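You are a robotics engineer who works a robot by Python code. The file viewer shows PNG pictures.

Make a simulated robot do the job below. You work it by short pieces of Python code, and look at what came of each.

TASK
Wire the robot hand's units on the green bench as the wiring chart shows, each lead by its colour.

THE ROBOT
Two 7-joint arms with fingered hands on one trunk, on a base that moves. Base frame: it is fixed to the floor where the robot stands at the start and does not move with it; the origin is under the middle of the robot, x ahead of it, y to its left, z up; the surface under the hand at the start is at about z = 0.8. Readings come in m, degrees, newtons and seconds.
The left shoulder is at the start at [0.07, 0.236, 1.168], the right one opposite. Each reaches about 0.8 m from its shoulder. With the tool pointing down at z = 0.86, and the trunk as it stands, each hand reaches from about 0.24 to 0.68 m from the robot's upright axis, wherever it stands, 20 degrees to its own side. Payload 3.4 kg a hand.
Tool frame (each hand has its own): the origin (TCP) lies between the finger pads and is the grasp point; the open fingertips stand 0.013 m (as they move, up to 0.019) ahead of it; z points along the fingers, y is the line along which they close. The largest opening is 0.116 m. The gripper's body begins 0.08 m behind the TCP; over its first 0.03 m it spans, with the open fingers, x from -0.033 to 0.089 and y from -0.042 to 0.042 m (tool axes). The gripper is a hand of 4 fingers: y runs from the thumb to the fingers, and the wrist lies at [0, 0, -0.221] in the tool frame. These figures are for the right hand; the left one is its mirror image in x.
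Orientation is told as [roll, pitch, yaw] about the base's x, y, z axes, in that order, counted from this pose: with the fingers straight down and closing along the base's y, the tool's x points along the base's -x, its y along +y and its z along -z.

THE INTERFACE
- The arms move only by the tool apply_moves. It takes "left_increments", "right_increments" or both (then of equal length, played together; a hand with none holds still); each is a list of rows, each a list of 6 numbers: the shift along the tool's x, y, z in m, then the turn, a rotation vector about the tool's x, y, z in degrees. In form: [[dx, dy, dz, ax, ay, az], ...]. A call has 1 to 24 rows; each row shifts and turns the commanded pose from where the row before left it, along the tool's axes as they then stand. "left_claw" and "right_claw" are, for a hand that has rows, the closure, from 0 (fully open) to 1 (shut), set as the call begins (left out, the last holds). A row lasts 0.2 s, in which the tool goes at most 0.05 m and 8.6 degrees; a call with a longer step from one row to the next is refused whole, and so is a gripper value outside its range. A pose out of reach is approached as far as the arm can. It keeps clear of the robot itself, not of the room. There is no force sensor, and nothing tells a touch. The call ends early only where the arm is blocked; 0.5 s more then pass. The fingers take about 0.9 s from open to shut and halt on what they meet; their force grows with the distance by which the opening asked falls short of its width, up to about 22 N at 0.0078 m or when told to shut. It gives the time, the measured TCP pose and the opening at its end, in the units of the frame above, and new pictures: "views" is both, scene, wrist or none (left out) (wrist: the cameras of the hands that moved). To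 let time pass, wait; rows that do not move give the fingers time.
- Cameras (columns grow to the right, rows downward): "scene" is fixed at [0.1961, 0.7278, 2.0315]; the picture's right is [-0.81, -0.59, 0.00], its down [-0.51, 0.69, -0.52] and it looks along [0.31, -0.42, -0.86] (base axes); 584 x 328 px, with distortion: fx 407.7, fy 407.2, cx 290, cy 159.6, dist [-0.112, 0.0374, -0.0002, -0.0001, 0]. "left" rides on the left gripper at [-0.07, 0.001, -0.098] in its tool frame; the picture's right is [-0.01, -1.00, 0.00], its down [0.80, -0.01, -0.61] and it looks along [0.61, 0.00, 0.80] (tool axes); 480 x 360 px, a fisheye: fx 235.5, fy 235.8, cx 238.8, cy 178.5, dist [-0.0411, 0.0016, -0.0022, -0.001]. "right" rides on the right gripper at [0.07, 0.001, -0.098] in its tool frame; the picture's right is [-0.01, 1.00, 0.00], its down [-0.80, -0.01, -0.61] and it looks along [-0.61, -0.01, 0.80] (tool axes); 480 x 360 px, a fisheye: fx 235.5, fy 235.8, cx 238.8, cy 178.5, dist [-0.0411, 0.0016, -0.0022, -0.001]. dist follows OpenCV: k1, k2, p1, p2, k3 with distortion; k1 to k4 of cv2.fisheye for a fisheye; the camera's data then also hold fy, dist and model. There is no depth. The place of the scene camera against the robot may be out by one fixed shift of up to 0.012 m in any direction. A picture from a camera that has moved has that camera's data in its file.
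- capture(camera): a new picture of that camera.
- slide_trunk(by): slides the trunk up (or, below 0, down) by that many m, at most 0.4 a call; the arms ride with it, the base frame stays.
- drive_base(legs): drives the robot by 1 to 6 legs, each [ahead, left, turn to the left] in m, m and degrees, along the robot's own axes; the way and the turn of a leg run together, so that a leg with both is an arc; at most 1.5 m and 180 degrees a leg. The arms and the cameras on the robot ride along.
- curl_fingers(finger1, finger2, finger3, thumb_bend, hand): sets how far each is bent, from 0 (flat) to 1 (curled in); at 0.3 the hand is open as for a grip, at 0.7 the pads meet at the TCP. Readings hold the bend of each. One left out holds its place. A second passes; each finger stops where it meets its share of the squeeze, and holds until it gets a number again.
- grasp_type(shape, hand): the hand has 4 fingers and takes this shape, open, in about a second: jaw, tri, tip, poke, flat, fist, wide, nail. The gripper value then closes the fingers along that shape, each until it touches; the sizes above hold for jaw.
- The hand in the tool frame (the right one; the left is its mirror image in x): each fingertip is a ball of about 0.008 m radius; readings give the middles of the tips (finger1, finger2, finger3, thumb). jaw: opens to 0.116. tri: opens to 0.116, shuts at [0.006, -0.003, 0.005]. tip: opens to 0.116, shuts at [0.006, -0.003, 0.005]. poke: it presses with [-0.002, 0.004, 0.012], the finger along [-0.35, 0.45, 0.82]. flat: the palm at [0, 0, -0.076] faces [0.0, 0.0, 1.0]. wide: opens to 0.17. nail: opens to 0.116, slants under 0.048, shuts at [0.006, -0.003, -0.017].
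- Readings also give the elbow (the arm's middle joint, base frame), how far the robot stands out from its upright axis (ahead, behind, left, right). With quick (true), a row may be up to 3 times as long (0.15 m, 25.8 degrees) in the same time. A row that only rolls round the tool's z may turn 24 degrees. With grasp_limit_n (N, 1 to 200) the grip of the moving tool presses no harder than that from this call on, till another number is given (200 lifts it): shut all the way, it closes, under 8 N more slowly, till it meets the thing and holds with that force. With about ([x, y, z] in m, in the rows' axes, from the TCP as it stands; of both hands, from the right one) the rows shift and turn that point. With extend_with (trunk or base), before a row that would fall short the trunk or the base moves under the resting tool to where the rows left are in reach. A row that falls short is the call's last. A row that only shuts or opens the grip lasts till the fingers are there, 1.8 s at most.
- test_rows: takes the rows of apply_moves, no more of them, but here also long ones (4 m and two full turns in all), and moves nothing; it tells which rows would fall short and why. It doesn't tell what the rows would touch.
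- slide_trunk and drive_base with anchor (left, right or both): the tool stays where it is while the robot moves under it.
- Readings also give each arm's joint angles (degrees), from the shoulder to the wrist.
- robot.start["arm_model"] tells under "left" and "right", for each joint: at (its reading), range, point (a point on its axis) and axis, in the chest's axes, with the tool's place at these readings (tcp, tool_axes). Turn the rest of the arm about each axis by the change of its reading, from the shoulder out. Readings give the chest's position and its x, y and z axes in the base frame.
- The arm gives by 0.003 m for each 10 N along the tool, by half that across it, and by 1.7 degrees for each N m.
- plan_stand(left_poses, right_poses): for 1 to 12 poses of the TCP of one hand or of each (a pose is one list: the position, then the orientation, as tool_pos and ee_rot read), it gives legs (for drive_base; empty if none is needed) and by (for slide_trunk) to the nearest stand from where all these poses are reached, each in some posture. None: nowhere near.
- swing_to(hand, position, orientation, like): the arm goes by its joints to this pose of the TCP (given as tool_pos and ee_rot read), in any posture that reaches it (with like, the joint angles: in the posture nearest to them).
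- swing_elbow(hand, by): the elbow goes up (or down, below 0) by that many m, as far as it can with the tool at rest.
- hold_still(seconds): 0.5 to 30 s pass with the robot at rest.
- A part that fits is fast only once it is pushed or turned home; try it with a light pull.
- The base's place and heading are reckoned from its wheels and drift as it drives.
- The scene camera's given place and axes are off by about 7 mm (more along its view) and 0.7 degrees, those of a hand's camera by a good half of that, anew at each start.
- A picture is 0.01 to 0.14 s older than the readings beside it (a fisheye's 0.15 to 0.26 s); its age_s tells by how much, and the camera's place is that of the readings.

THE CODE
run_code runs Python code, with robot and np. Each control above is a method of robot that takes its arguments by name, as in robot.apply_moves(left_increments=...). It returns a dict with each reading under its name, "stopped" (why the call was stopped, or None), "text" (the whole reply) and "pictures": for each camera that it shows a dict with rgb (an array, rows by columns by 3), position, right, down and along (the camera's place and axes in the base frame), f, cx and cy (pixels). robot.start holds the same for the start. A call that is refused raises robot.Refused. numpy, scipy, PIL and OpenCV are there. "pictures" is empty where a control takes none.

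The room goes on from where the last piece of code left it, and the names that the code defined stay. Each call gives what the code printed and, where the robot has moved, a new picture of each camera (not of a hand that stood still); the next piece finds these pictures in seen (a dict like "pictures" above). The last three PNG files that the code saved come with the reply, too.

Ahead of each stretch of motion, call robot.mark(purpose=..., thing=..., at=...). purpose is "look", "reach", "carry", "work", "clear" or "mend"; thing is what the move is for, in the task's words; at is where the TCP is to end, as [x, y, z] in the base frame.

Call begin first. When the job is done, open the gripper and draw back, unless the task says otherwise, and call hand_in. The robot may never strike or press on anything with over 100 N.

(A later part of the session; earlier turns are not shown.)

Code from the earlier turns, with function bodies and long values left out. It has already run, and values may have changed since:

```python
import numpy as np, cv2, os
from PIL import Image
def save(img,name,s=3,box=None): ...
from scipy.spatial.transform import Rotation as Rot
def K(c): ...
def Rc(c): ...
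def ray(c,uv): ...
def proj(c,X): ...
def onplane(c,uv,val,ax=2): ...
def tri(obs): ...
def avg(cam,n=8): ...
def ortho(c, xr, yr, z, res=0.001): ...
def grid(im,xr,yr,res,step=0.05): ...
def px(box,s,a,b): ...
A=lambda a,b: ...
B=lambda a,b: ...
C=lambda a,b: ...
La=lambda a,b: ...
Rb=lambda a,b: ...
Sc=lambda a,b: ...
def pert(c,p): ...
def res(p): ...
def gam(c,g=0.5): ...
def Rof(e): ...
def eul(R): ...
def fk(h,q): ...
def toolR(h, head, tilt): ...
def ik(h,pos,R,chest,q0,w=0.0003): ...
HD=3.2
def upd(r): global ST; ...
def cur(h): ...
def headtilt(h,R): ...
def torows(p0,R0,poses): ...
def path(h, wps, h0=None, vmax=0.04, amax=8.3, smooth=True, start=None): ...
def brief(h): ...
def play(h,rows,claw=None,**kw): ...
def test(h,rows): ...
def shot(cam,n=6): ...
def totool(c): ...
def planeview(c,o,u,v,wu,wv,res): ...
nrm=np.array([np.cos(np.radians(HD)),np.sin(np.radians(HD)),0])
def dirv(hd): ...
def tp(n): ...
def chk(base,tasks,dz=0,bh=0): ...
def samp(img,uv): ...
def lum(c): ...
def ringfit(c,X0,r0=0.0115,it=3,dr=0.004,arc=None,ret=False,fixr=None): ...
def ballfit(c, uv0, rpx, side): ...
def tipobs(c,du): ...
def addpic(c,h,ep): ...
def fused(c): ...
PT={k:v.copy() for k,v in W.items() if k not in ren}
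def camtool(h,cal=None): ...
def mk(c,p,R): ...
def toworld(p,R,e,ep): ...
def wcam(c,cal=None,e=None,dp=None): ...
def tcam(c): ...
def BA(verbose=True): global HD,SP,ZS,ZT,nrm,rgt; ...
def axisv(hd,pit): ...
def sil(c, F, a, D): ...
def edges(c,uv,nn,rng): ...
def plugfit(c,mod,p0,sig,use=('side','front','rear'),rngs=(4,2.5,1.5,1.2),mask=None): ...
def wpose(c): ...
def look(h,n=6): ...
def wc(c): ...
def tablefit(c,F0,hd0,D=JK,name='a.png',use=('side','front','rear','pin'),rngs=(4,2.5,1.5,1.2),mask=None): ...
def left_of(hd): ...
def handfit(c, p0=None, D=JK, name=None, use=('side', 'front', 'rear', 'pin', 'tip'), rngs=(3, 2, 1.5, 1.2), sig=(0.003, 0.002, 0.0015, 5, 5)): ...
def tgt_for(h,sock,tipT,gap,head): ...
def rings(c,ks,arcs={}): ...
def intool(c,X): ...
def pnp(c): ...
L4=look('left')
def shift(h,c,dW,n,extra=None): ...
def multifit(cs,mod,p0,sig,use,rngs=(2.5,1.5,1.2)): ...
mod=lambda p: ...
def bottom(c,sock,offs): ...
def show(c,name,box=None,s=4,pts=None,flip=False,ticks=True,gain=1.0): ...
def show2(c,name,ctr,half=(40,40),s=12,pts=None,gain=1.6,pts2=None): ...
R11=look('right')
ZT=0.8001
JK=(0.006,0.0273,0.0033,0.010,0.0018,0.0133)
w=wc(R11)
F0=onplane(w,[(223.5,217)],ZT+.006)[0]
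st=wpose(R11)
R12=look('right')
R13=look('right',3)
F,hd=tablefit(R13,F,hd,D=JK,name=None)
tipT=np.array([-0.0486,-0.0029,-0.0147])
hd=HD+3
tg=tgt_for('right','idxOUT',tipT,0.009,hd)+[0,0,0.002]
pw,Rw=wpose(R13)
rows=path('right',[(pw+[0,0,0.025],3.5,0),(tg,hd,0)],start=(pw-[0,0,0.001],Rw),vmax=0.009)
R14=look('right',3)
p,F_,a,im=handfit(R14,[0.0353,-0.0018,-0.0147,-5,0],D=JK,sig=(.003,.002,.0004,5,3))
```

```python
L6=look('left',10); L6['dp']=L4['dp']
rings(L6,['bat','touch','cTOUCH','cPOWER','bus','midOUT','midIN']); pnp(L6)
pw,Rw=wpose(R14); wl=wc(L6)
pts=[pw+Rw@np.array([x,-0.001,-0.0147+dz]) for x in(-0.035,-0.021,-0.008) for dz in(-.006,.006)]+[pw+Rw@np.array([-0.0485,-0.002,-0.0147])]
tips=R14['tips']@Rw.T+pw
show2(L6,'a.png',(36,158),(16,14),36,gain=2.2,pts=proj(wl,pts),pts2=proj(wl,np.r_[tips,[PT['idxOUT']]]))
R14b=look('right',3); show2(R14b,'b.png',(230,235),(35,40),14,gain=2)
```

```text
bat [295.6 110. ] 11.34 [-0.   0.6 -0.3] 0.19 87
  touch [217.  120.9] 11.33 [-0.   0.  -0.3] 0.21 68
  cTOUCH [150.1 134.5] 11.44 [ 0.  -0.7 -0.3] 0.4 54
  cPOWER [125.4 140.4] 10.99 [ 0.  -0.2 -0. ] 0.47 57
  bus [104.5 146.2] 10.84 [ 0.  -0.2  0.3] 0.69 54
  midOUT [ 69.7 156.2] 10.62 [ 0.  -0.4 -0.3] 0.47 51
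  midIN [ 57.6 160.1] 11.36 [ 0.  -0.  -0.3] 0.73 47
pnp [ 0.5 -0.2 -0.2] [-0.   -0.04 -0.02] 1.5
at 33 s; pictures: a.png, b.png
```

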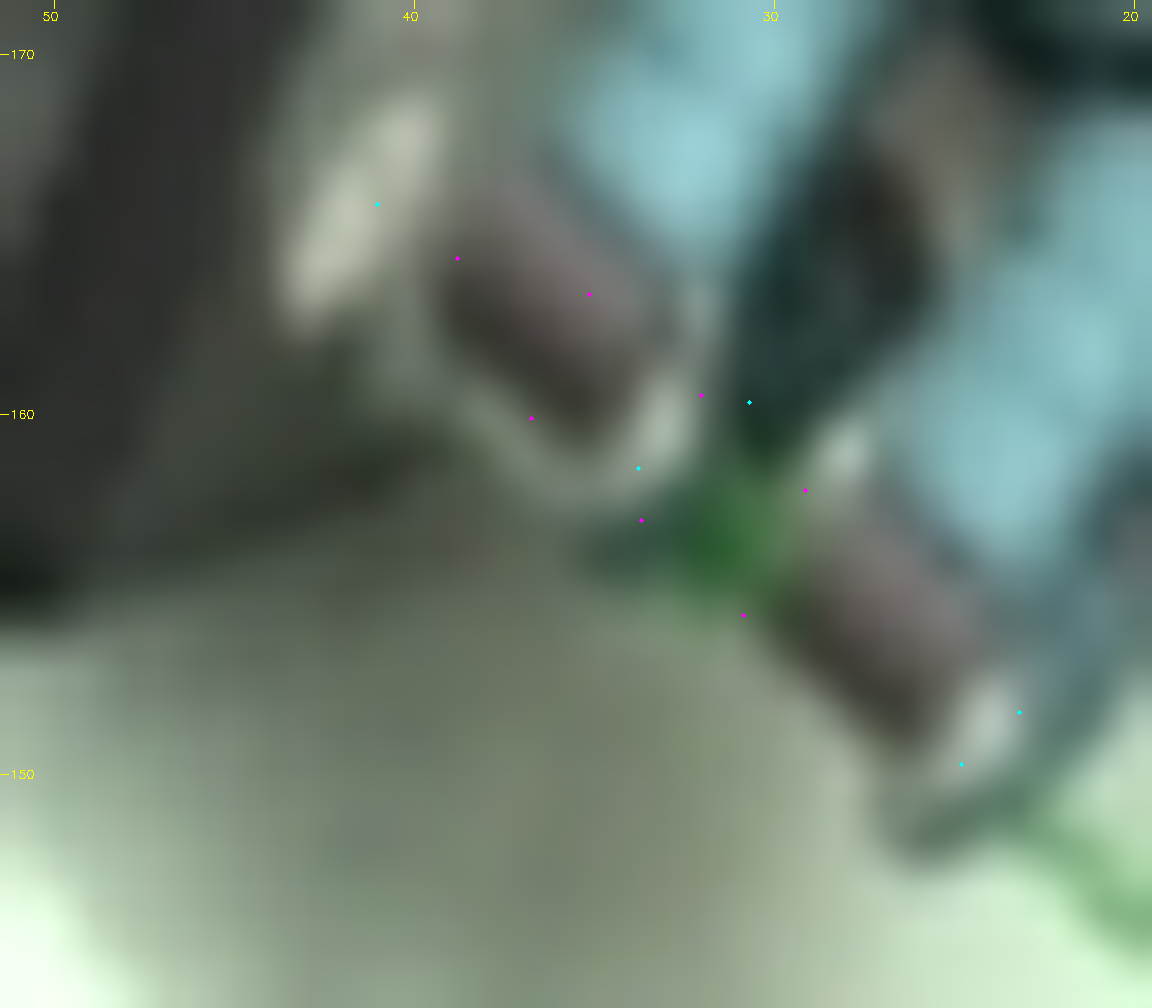

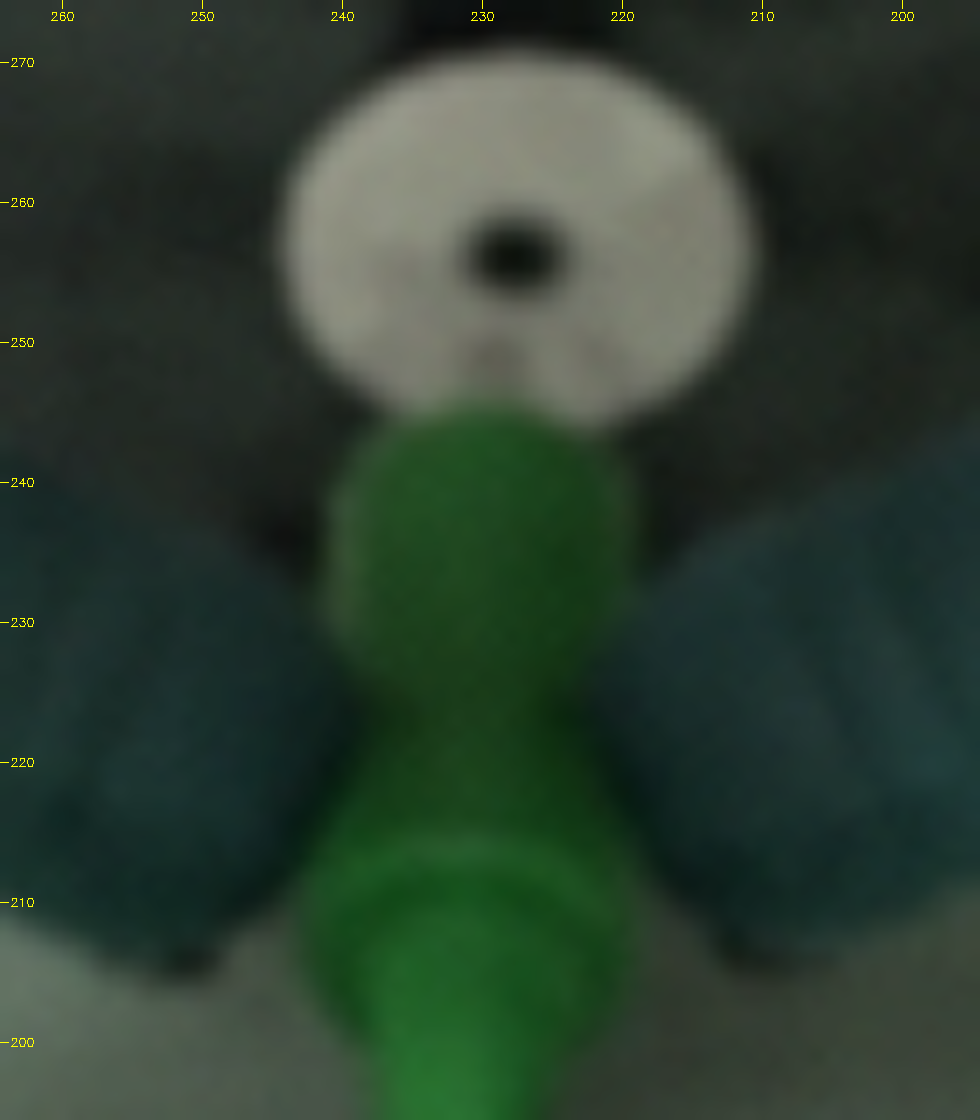

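```python
def status(h,sock,others,arc=(0,180),n=3,name='a.png',ctr=(230,232)):
    c=look(h,n); rings(c,[sock]+others,{sock:arc}); pnp(c); c['hole']=intool(c,PT[sock])
    print('tips',c['tips'].tolist(),'hole',(c['hole']*1000).round(1))
    show2(c,name,ctr,(32,40),14,gain=2.2,pts=[c['obs'][sock]]); return c
robot.mark(purpose="work",thing="green lead's first plug into INDEX OUT",at=list(PT['idxOUT']-0.035*nrm-[0,0,0.0147]))
r=play('right',[[-0.0045,-0.001,0.0002,0,0,0],[-0.0033,-0.0004,0.0003,0,0,0]])
R15=status('right','idxOUT',['midOUT','thOUT'],(-25,205))
```

```text
right pos [ 0.7157 -0.2285  0.8247] head/tilt [5.8 0.2] rot [-0.2, -0.2, 5.8] w 0.0014 q [72.7, 37.6, -84.9, 78.2, -102.6, 81.6, 125.0] elbow [0.4691, -0.4017, 1.096] t 33.5 stopped None
  idxOUT [228.  249.2] 11.0 [ 0.  -0.1  0.1] 0.08 39
  midOUT [418.  236.8] 11.33 [ 0.1 -1.1 -0.3] 0.12 82
  thOUT [ 43.3 225.7] 11.23 [-0.   0.6  0.1] 0.1 76
pnp [-0.6  0.1  0.4] [ 0.06 -0.01  0.02] 1.1
tips [[0.0189, 0.0093, -0.0175], [-0.0196, 0.0124, -0.018], [-0.0195, -0.0119, -0.0184], [0.0189, -0.0051, -0.0176]] hole [-49.2  -2.8 -13.3]
at 34 s; pictures: scene, right, a.png
```

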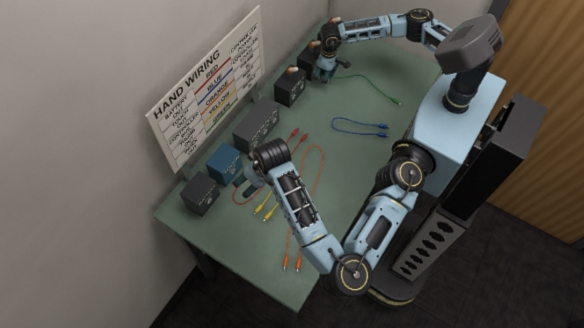

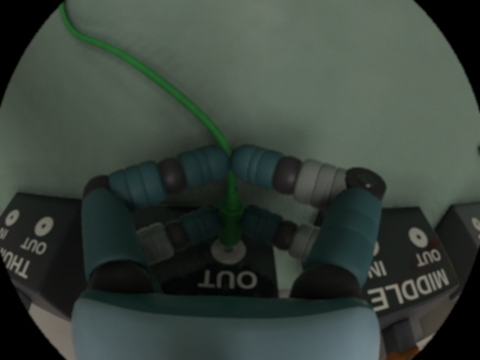

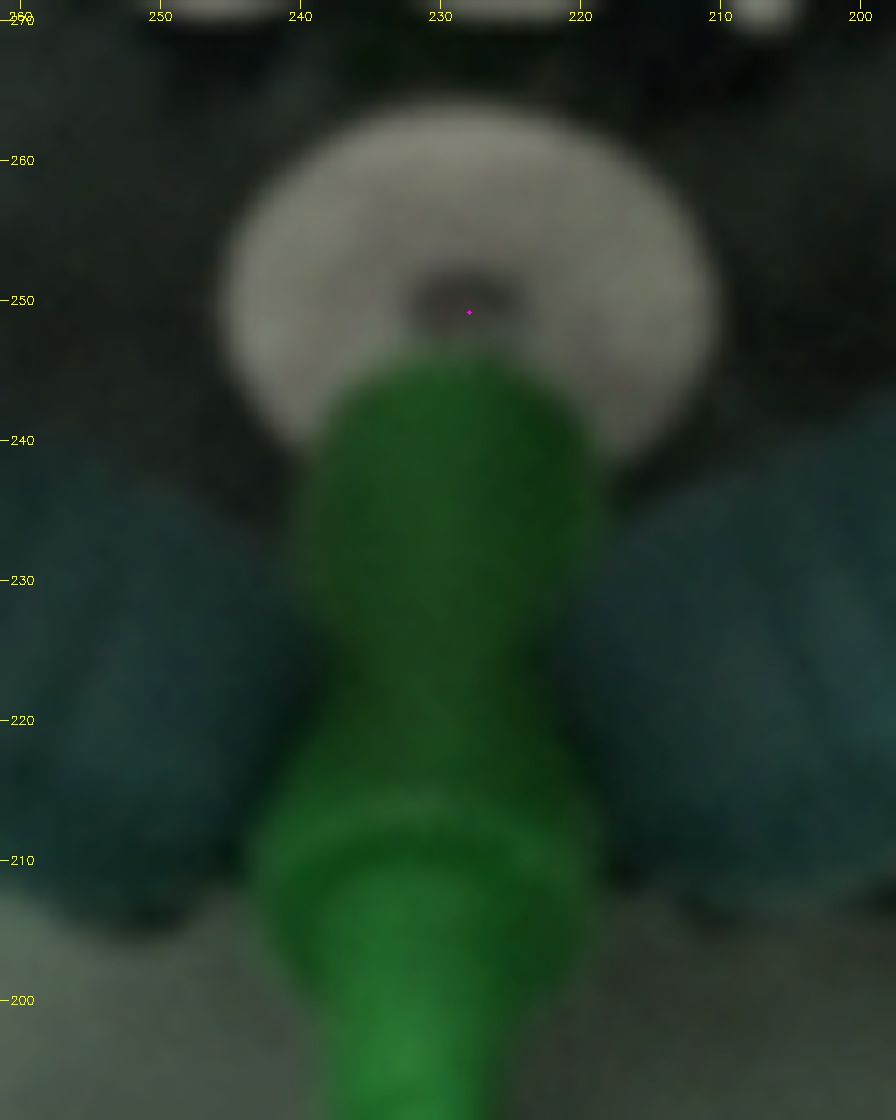

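```python
r=play('right',[[-0.002,-0.0004,0.0008,0,0,0],[-0.002,-0.0002,0.0002,0,0,0]])
R16=status('right','idxOUT',['midOUT','thOUT'],(-15,195))
```

```text
right pos [ 0.7162 -0.2281  0.8247] head/tilt [5.8 0.3] rot [-0.2, -0.3, 5.8] w 0.0014 q [72.7, 37.2, -84.9, 77.2, -102.6, 81.5, 124.5] elbow [0.4682, -0.401, 1.0977] t 34.3 stopped None
  idxOUT [228.7 248.5] 11.1 [-0.   0.2  0.9] 0.08 42
  midOUT [419.9 236.1] 11.39 [ 0.  -0.   0.9] 0.09 84
  thOUT [ 42.2 224.8] 11.32 [ 0.  -0.2  0.6] 0.11 78
pnp [-0.  -0.2 -0.8] [-0.01  0.02  0.05] 1.0
tips [[0.0189, 0.0093, -0.0175], [-0.0196, 0.0124, -0.018], [-0.0195, -0.0119, -0.0184], [0.0189, -0.0051, -0.0176]] hole [-47.3  -2.2 -14. ]
at 34 s; pictures: scene, a.png
```

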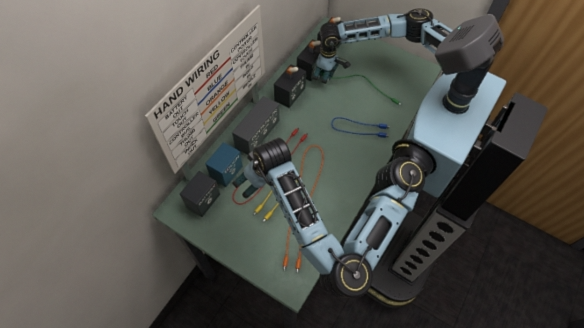

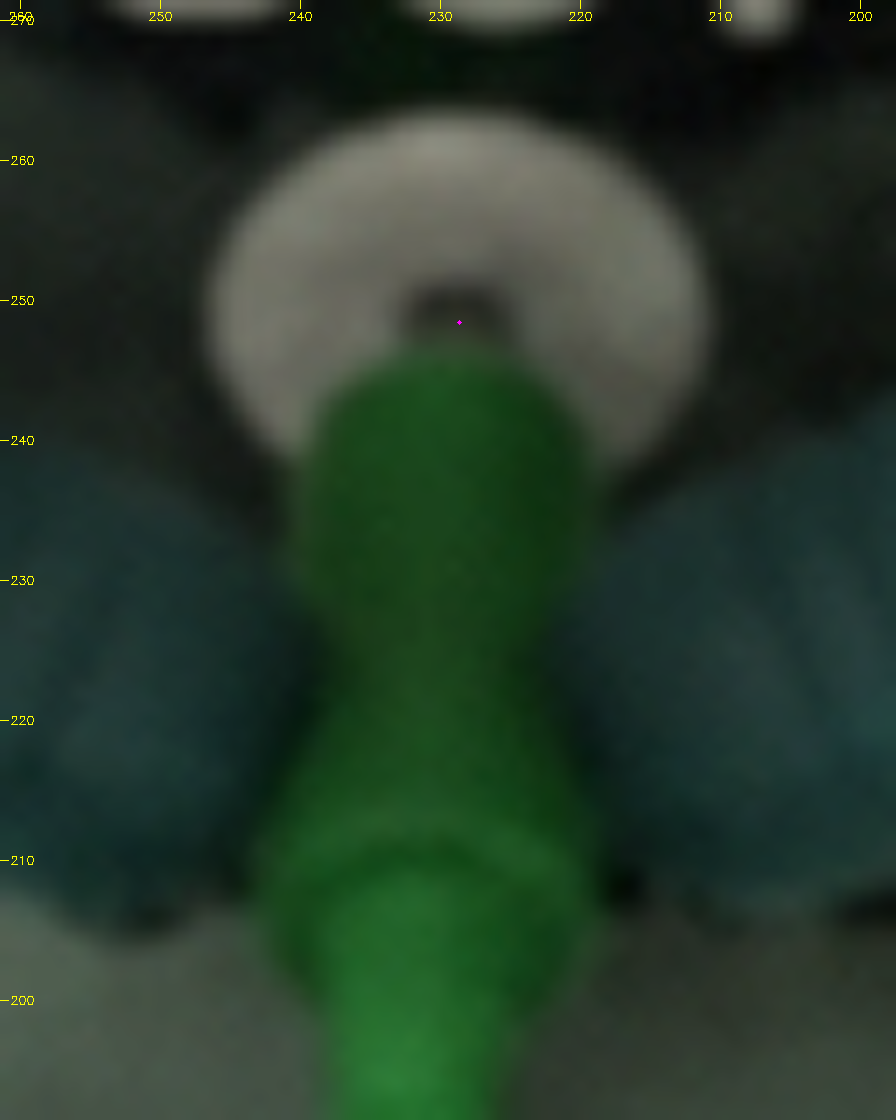

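```python
r=play('right',[[-0.002,-0.0001,0,0,0,0],[-0.002,-0.0001,0,0,0,0]])
R17=status('right','idxOUT',['midOUT','thOUT'],(-10,190))
```

```text
right pos [ 0.7203 -0.2281  0.825 ] head/tilt [5.8 0.3] rot [-0.2, -0.3, 5.8] w 0.0014 q [72.7, 36.5, -84.9, 76.0, -102.6, 81.4, 123.9] elbow [0.4687, -0.3974, 1.0973] t 35.0 stopped None
  idxOUT [228.6 247.3] 10.97 [ 0.  -0.   1.9] 0.01 38
  midOUT [421.2 235. ] 11.26 [ 0.1 -1.8  1.8] 0.1 83
  thOUT [ 40.7 223.4] 11.24 [-0.1  1.1  1.5] 0.08 77
pnp [-1.1 -0.  -0.9] [-0.    0.01  0.06] 2.6
tips [[0.0185, 0.008, -0.017], [-0.0196, 0.0124, -0.018], [-0.0195, -0.0119, -0.0184], [0.0189, -0.0051, -0.0176]] hole [-45.1  -2.2 -14.6]
at 35 s; pictures: scene, right, a.png
```

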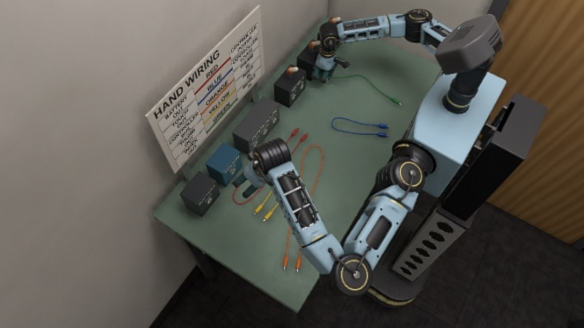

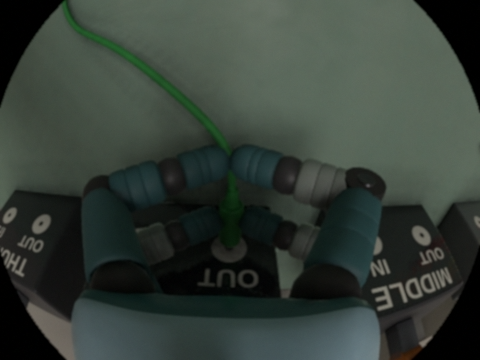

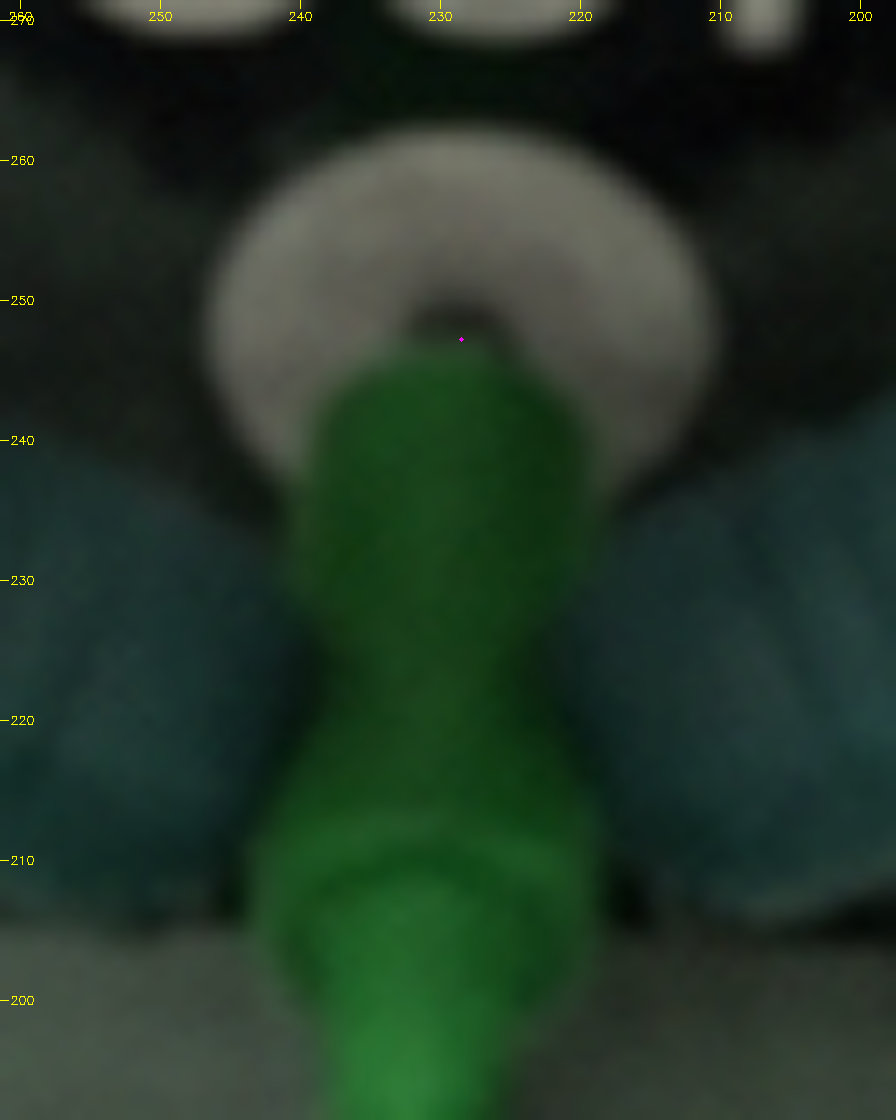

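```python
r=play('right',[[-0.002,-0.0001,-0.0001,0,0,0]]*3)
R18=status('right','idxOUT',['midOUT','thOUT'],(0,180))
```

```text
right pos [ 0.7247 -0.2275  0.8246] head/tilt [5.9 0.4] rot [-0.2, -0.4, 5.9] w 0.0014 q [72.8, 35.5, -84.8, 74.0, -102.5, 81.4, 122.9] elbow [0.4695, -0.3924, 1.0948] t 36.0 stopped None
  idxOUT [229.2 242.3] 11.09 [-0.   0.7  1.1] 0.01 30
  midOUT [424. 231.] 11.36 [-0.   0.1  1.1] 0.07 81
  thOUT [ 38.7 219.3] 11.28 [-0.   0.7  0.9] 0.1 76
pnp [-0.2 -0.7 -0.8] [-0.    0.01  0.03] 1.4
tips [[0.0185, 0.008, -0.017], [-0.0196, 0.0124, -0.018], [-0.0193, -0.0113, -0.0179], [0.0189, -0.0051, -0.0176]] hole [-40.6  -1.6 -14.2]
at 36 s; pictures: scene, right, a.png
```

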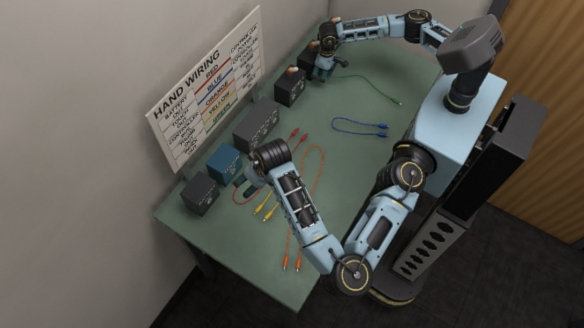

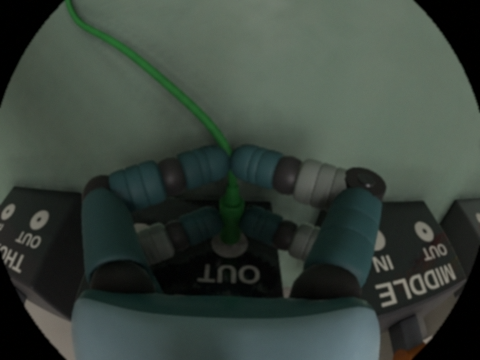

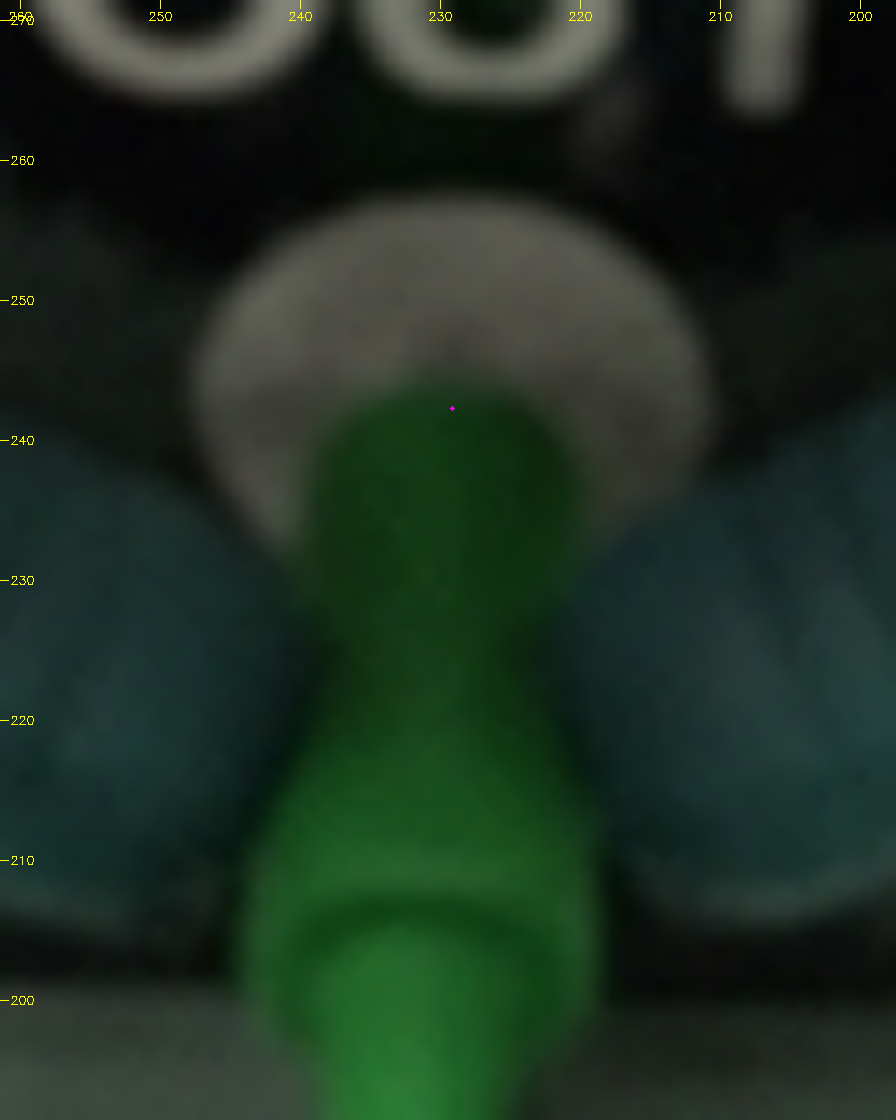

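```python
def about_rows(pt,drot,dpos,n):
    # turn about a tool point while shifting, in n rows (tool axes at the start)
    poses=[]
    for i in range(1,n+1):
        R=Rot.from_rotvec(np.radians(drot)*i/n).as_matrix(); poses.append((np.array(pt)-R@np.array(pt)+np.array(dpos)*i/n,R))
    return torows(np.zeros(3),np.eye(3),poses)
rows=[[0,0,0,0,0,0]]+about_rows([-0.02,0,-0.015],[0,0,1.0],[-0.005,-0.0002,0],2)
r=play('right',rows,claw=1.0,grasp_limit_n=12)
R19=status('right','idxOUT',['midOUT','thOUT'],(0,180),ctr=(230,225))
```

```text
right pos [ 0.7297 -0.2274  0.8259] head/tilt [5.  0.3] rot [0.0, -0.3, 5.0] w 0.0006 q [73.1, 34.2, -84.5, 71.7, -102.2, 81.6, 122.6] elbow [0.4746, -0.3882, 1.0978] t 37.4 stopped None
  idxOUT [228.9 234.1] 10.84 [ 0.  -0.3  1.2] 0.04 13
  midOUT [427.5 222.3] 11.29 [ 0.1 -1.3  1.2] 0.09 79
  thOUT [ 37.4 214.8] 11.24 [ 0.  -0.1  0.6] 0.15 71
pnp [-0.5  0.2 -0.6] [-0.03  0.01  0.07] 1.4
tips [[0.0197, 0.0064, -0.0182], [-0.0189, 0.0103, -0.0191], [-0.0189, -0.0097, -0.0188], [0.0189, -0.005, -0.0177]] hole [-34.6  -1.5 -12.5]
at 38 s; pictures: scene, right, a.png
```

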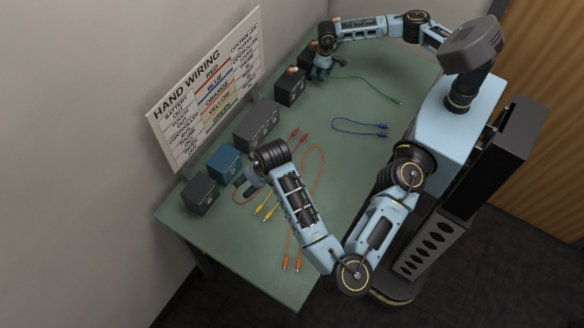

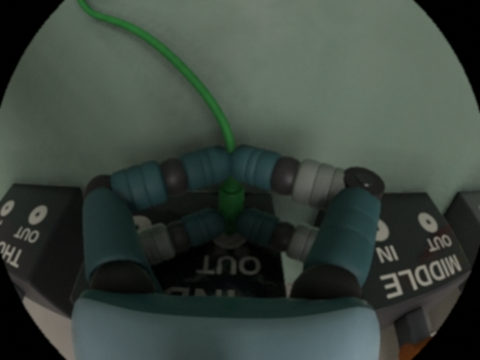

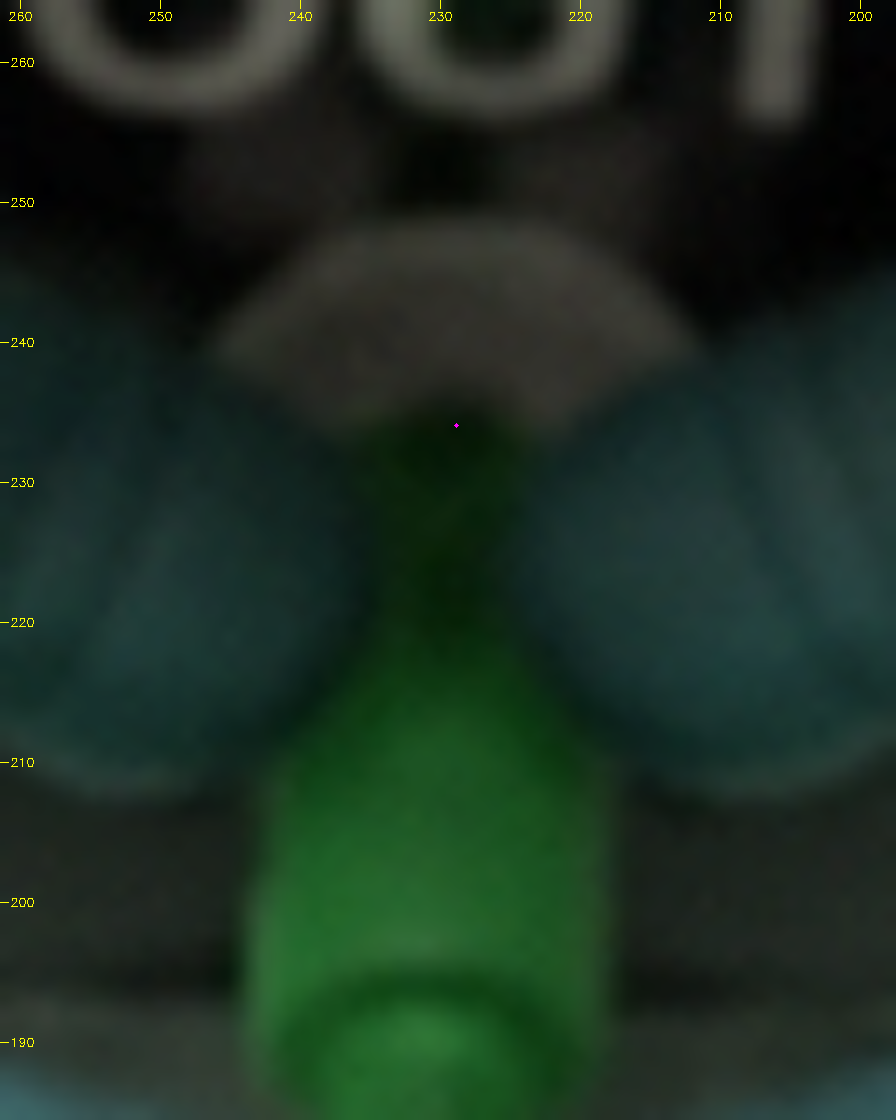

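```python
robot.mark(purpose="mend",thing="green lead's first plug, part way in INDEX OUT",at=list(PT['idxOUT']-0.046*nrm-[0,0,0.018]))
r=play('right',[[0,0,0,0,0,0],[0,0,0,0,0,0],[0.005,0,0.002,0,0,0],[0.005,0,0.002,0,0,0]],claw=0.82)
R20=status('right','idxOUT',['midOUT','thOUT'],(-10,190),ctr=(230,235))
show(R20,'b.png',(140,100,340,290),6,flip=True,gain=2)
```

```text
right pos [ 0.7237 -0.2274  0.8201] head/tilt [5.  0.2] rot [-0.1, -0.2, 5.0] w 0.021 q [72.4, 35.8, -84.8, 74.7, -102.7, 81.1, 124.1] elbow [0.4724, -0.3926, 1.0937] t 40.0 stopped None
  idxOUT [228.9 245.4] 11.42 [ 0.  -0.2 -1.8] 0.06 32
  midOUT [428.4 230.9] 11.56 [-0.1  2.5 -1.5] 0.11 78
  thOUT [ 36.4 222.7] 11.56 [ 0.2 -4.1 -2.2] 0.15 73
pnp [2.1 0.2 0.2] [-0.03  0.01  0.09] 5.6
tips [[0.0187, 0.0189, -0.0177], [-0.0193, 0.0176, -0.0171], [-0.0189, -0.0178, -0.0169], [0.0195, -0.0192, -0.0169]] hole [-38.5  -1.6 -18.2]
at 40 s; pictures: scene, right, a.png, b.png
```

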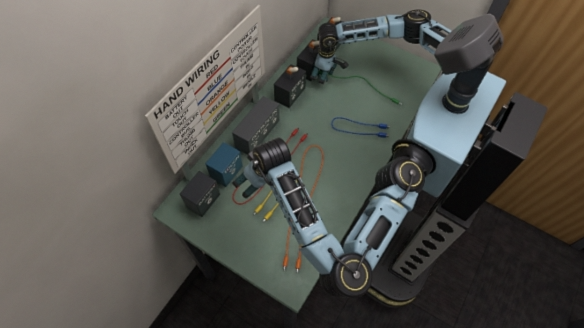

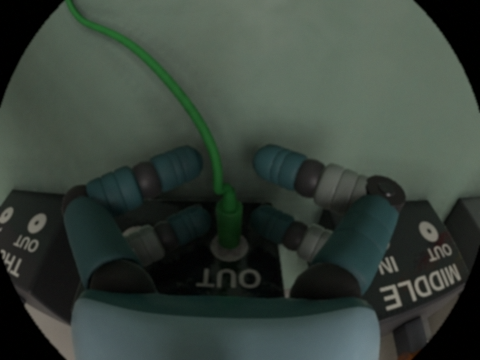

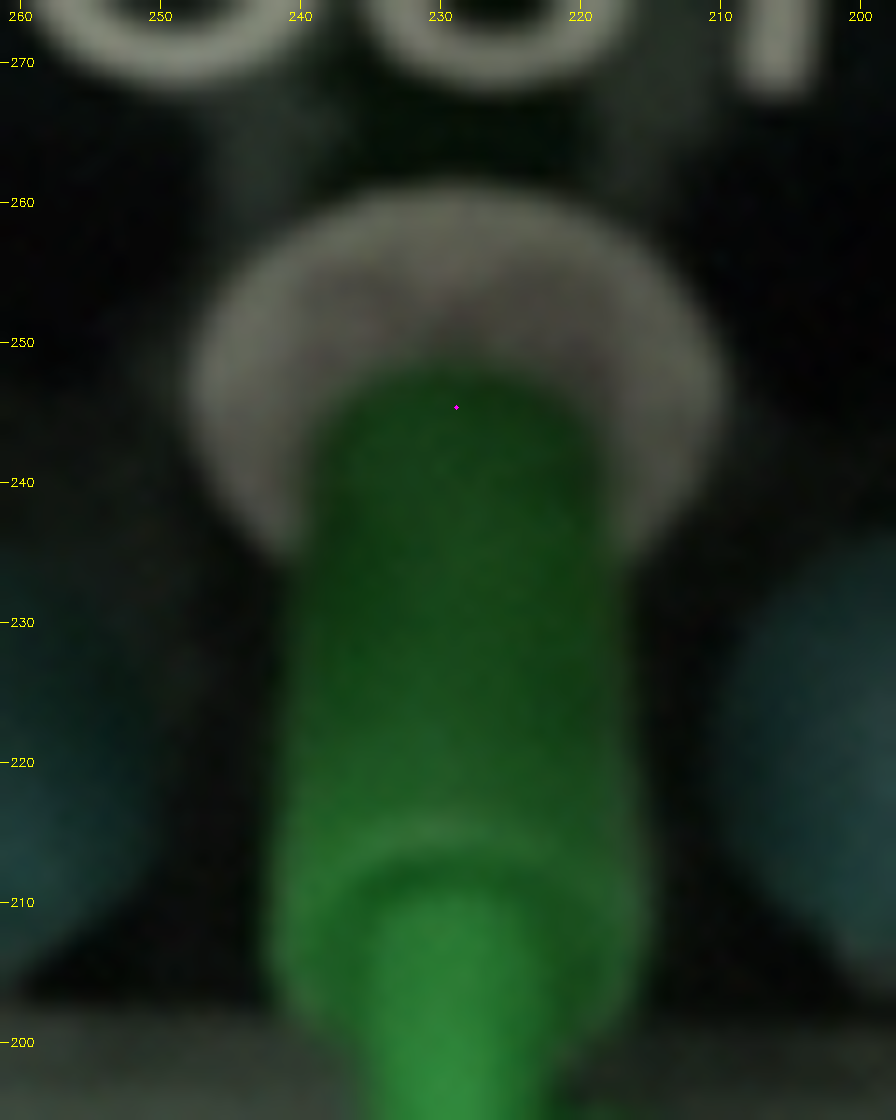

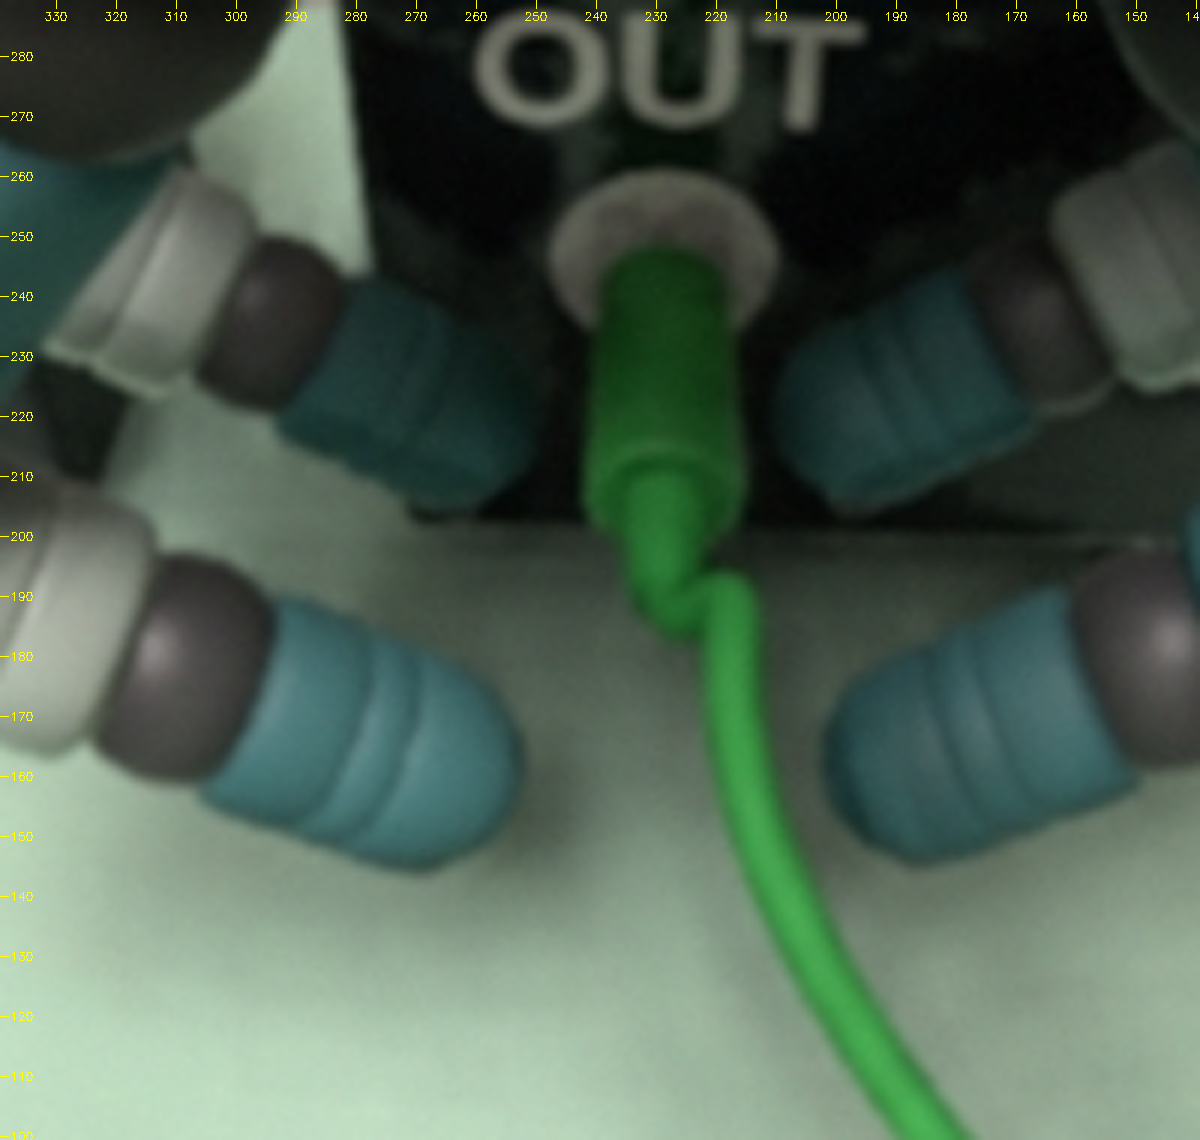

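```python
rows=about_rows([-0.02,0,-0.018],[0,0,1.8],[0.004,-0.0007,0.0006],2)
r=play('right',rows)
r=play('right',[[0,0,0,0,0,0]],claw=1.0,grasp_limit_n=18)
R21=status('right','idxOUT',['midOUT','thOUT'],(-10,190),ctr=(230,235))
```

```text
right pos [ 0.7206 -0.2282  0.8192] head/tilt [3.4 0.1] rot [-0.2, -0.1, 3.4] w 0.021 q [72.2, 36.3, -84.8, 75.6, -102.9, 81.2, 126.3] elbow [0.4679, -0.3961, 1.0938] t 40.8 stopped None
right pos [ 0.7204 -0.2281  0.8189] head/tilt [ 3.4 -0. ] rot [-0.2, 0.0, 3.4] w 0.0002 q [72.1, 36.3, -84.8, 75.6, -102.9, 81.2, 126.2] elbow [0.4679, -0.3961, 1.0938] t 42.3 stopped None
  idxOUT [230.7 253.5] 11.14 [ 0.  -0.6  0.8] 0.01 34
  midOUT [429.4 233.4] 11.39 [ 0.  -0.7  0.7] 0.08 77
  thOUT [ 42.  232.8] 11.32 [ 0.1 -1.4  0.4] 0.09 71
pnp [ 0.1  0.6 -0.7] [0.01 0.02 0.08] 1.4
tips [[0.0191, 0.007, -0.0137], [-0.0186, 0.0125, -0.0172], [-0.0196, -0.0139, -0.0175], [0.0192, -0.0047, -0.0151]] hole [-44.2  -0.7 -20.1]
at 42 s; pictures: scene, right, a.png
```

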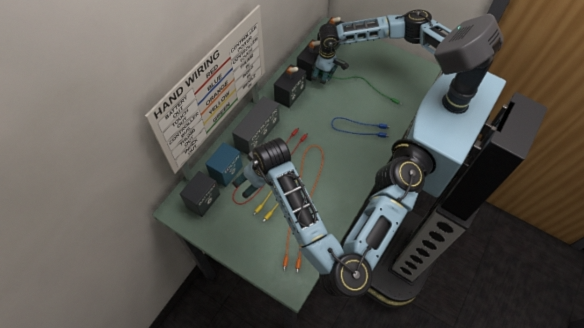

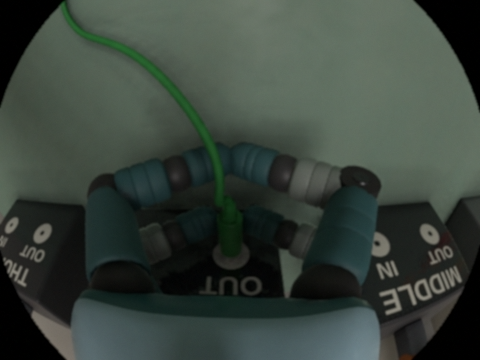

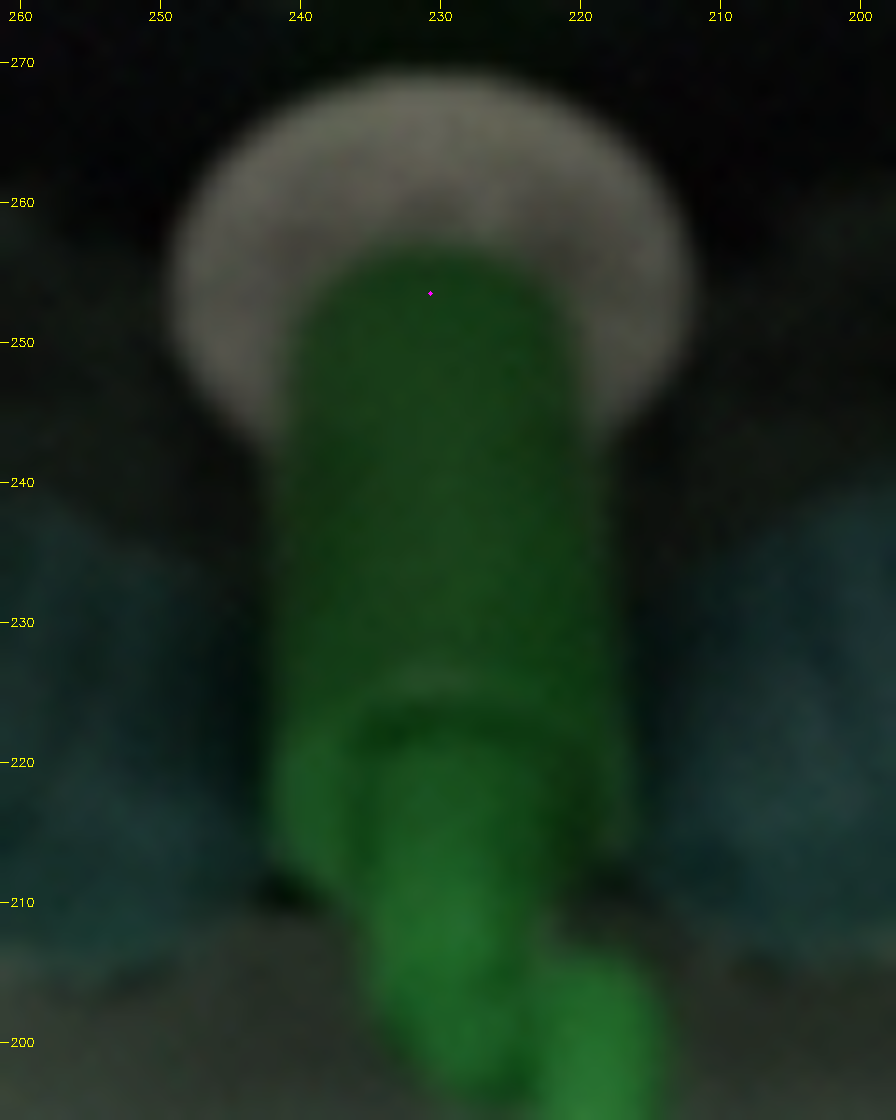

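```python
robot.mark(purpose="work",thing="green lead's first plug into INDEX OUT",at=list(PT['idxOUT']-0.038*nrm-[0,0,0.020]))
r=play('right',[[-0.0045,0,-0.0003,0,0,0]]*2)
R22=status('right','idxOUT',['midOUT','thOUT'],(-10,190),ctr=(230,235))
```

```text
right pos [ 0.725  -0.2283  0.8155] head/tilt [ 3.5 -0.2] rot [-0.1, 0.2, 3.5] w 0.0002 q [72.1, 34.7, -84.8, 72.8, -102.7, 81.0, 124.8] elbow [0.4689, -0.3911, 1.0911] t 43.3 stopped None
  idxOUT [230.9 252.7] 10.94 [-0.   0.3  0.9] 0.01 29
  midOUT [432.9 232.2] 11.24 [ 0.1 -1.8  1.1] 0.1 84
  thOUT [ 38.6 231.3] 11.23 [-0.1  1.7  0.3] 0.1 78
pnp [-1.1 -0.4  0. ] [-0.06 -0.02  0.07] 2.2
tips [[0.018, 0.0055, -0.0159], [-0.0193, 0.0081, -0.0186], [-0.019, -0.0086, -0.0188], [0.0197, -0.0026, -0.0177]] hole [-39.9  -0.4 -22.5]
at 43 s; pictures: scene, right, a.png
```

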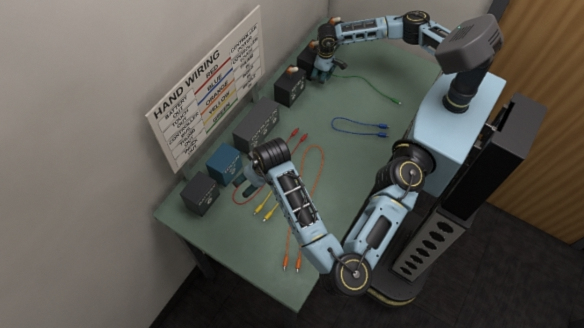

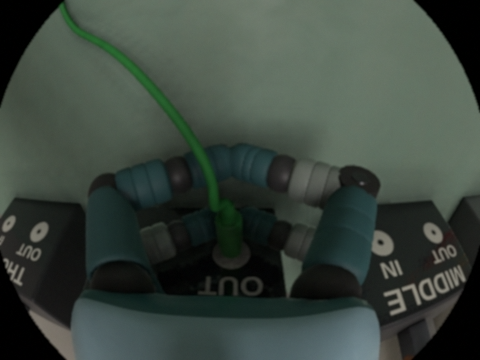

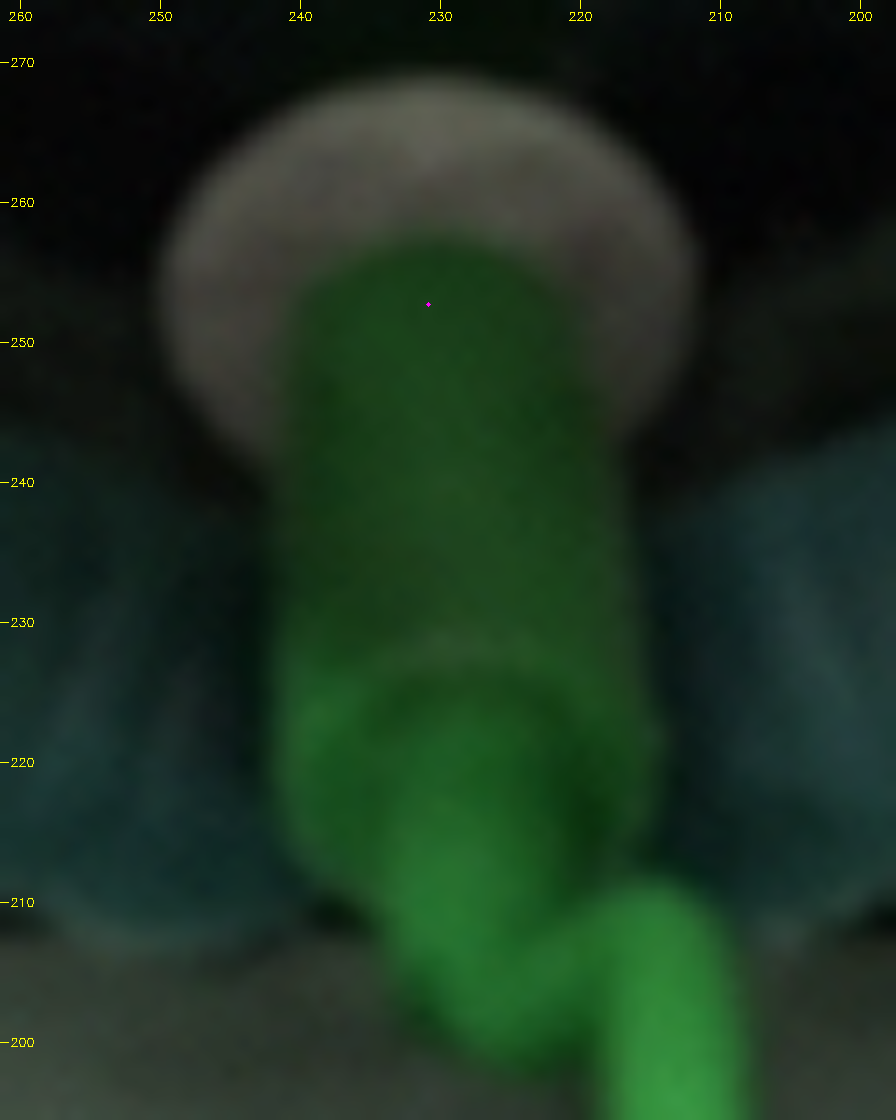

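```python
robot.mark(purpose="mend",thing="green lead's first plug, part way in INDEX OUT",at=list(PT['idxOUT']-0.060*nrm-[0,0,0.006]))
r=play('right',[[0.005,0,0,0,0,0],[0,0,0,0,0,0],[0.003,0,-0.002,0,0,0],[0.006,0,-0.005,0,0,0],[0.008,0,-0.006,0,0,0]],claw=0.78,grasp_limit_n=200)
R23=status('right','idxOUT',['midOUT','thOUT'],(-10,190),ctr=(230,225),name='b.png')
r=upd(robot.curl_fingers(finger1=0.6,finger2=0.6,finger3=0.6,thumb_bend=0.6,hand='right')); brief('right'); print(r['right_bend'],r['right_shape'])
R24=status('right','idxOUT',['midOUT','thOUT'],(-10,190),ctr=(230,225),name=None)
show(R24,'a.png',(140,100,340,290),6,flip=True,gain=2)
```

```text
right pos [ 0.7037 -0.2291  0.8327] head/tilt [3.4 0.2] rot [-0.3, -0.2, 3.4] w 0.0251 q [72.7, 39.7, -84.3, 82.3, -102.8, 82.7, 129.2] elbow [0.4617, -0.4098, 1.0988] t 44.8 stopped None
  idxOUT [231.4 248.8] 11.37 [ 0.  -0.1  0.2] 0.0 44
  midOUT [417.1 232.5] 11.69 [-0.2  4.1  0.1] 0.08 84
  thOUT [ 53.9 231.9] 11.63 [ 0.3 -5.1 -0.1] 0.21 74
pnp [ 3.1  0.1 -2.2] [0.01 0.08 0.06] 18.6
tips [[0.0188, 0.0203, -0.0172], [-0.0186, 0.0208, -0.0176], [-0.0189, -0.0204, -0.0174], [0.0189, -0.0206, -0.0171]] hole [-56.6  -1.   -7.7]
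right pos [ 0.7058 -0.2276  0.8338] head/tilt [3.4 0.1] rot [-0.3, -0.1, 3.4] w 0.0168 q [72.8, 39.7, -84.2, 82.2, -102.7, 82.9, 129.1] elbow [0.4593, -0.4101, 1.0977] t 46.2 stopped None
[0.73, 0.73, 0.73, 0.6] fingers
  idxOUT [231.4 248.1] 11.09 [-0.   0.2  1.9] 0.08 43
  midOUT [414.  232.4] 11.28 [ 0.  -0.6  1.9] 0.1 82
  thOUT [ 56.7 232. ] 11.29 [ 0.  -0.1  1.6] 0.1 77
pnp [-0.3 -0.2 -1.5] [0.01 0.04 0.08] 3.3
tips [[0.0189, 0.0083, -0.0085], [-0.0187, 0.0084, -0.0079], [-0.019, -0.009, -0.0079], [0.0187, -0.021, 0.0043]] hole [-59.3  -1.1  -5.1]
at 47 s; pictures: scene, right, b.png, a.png
```

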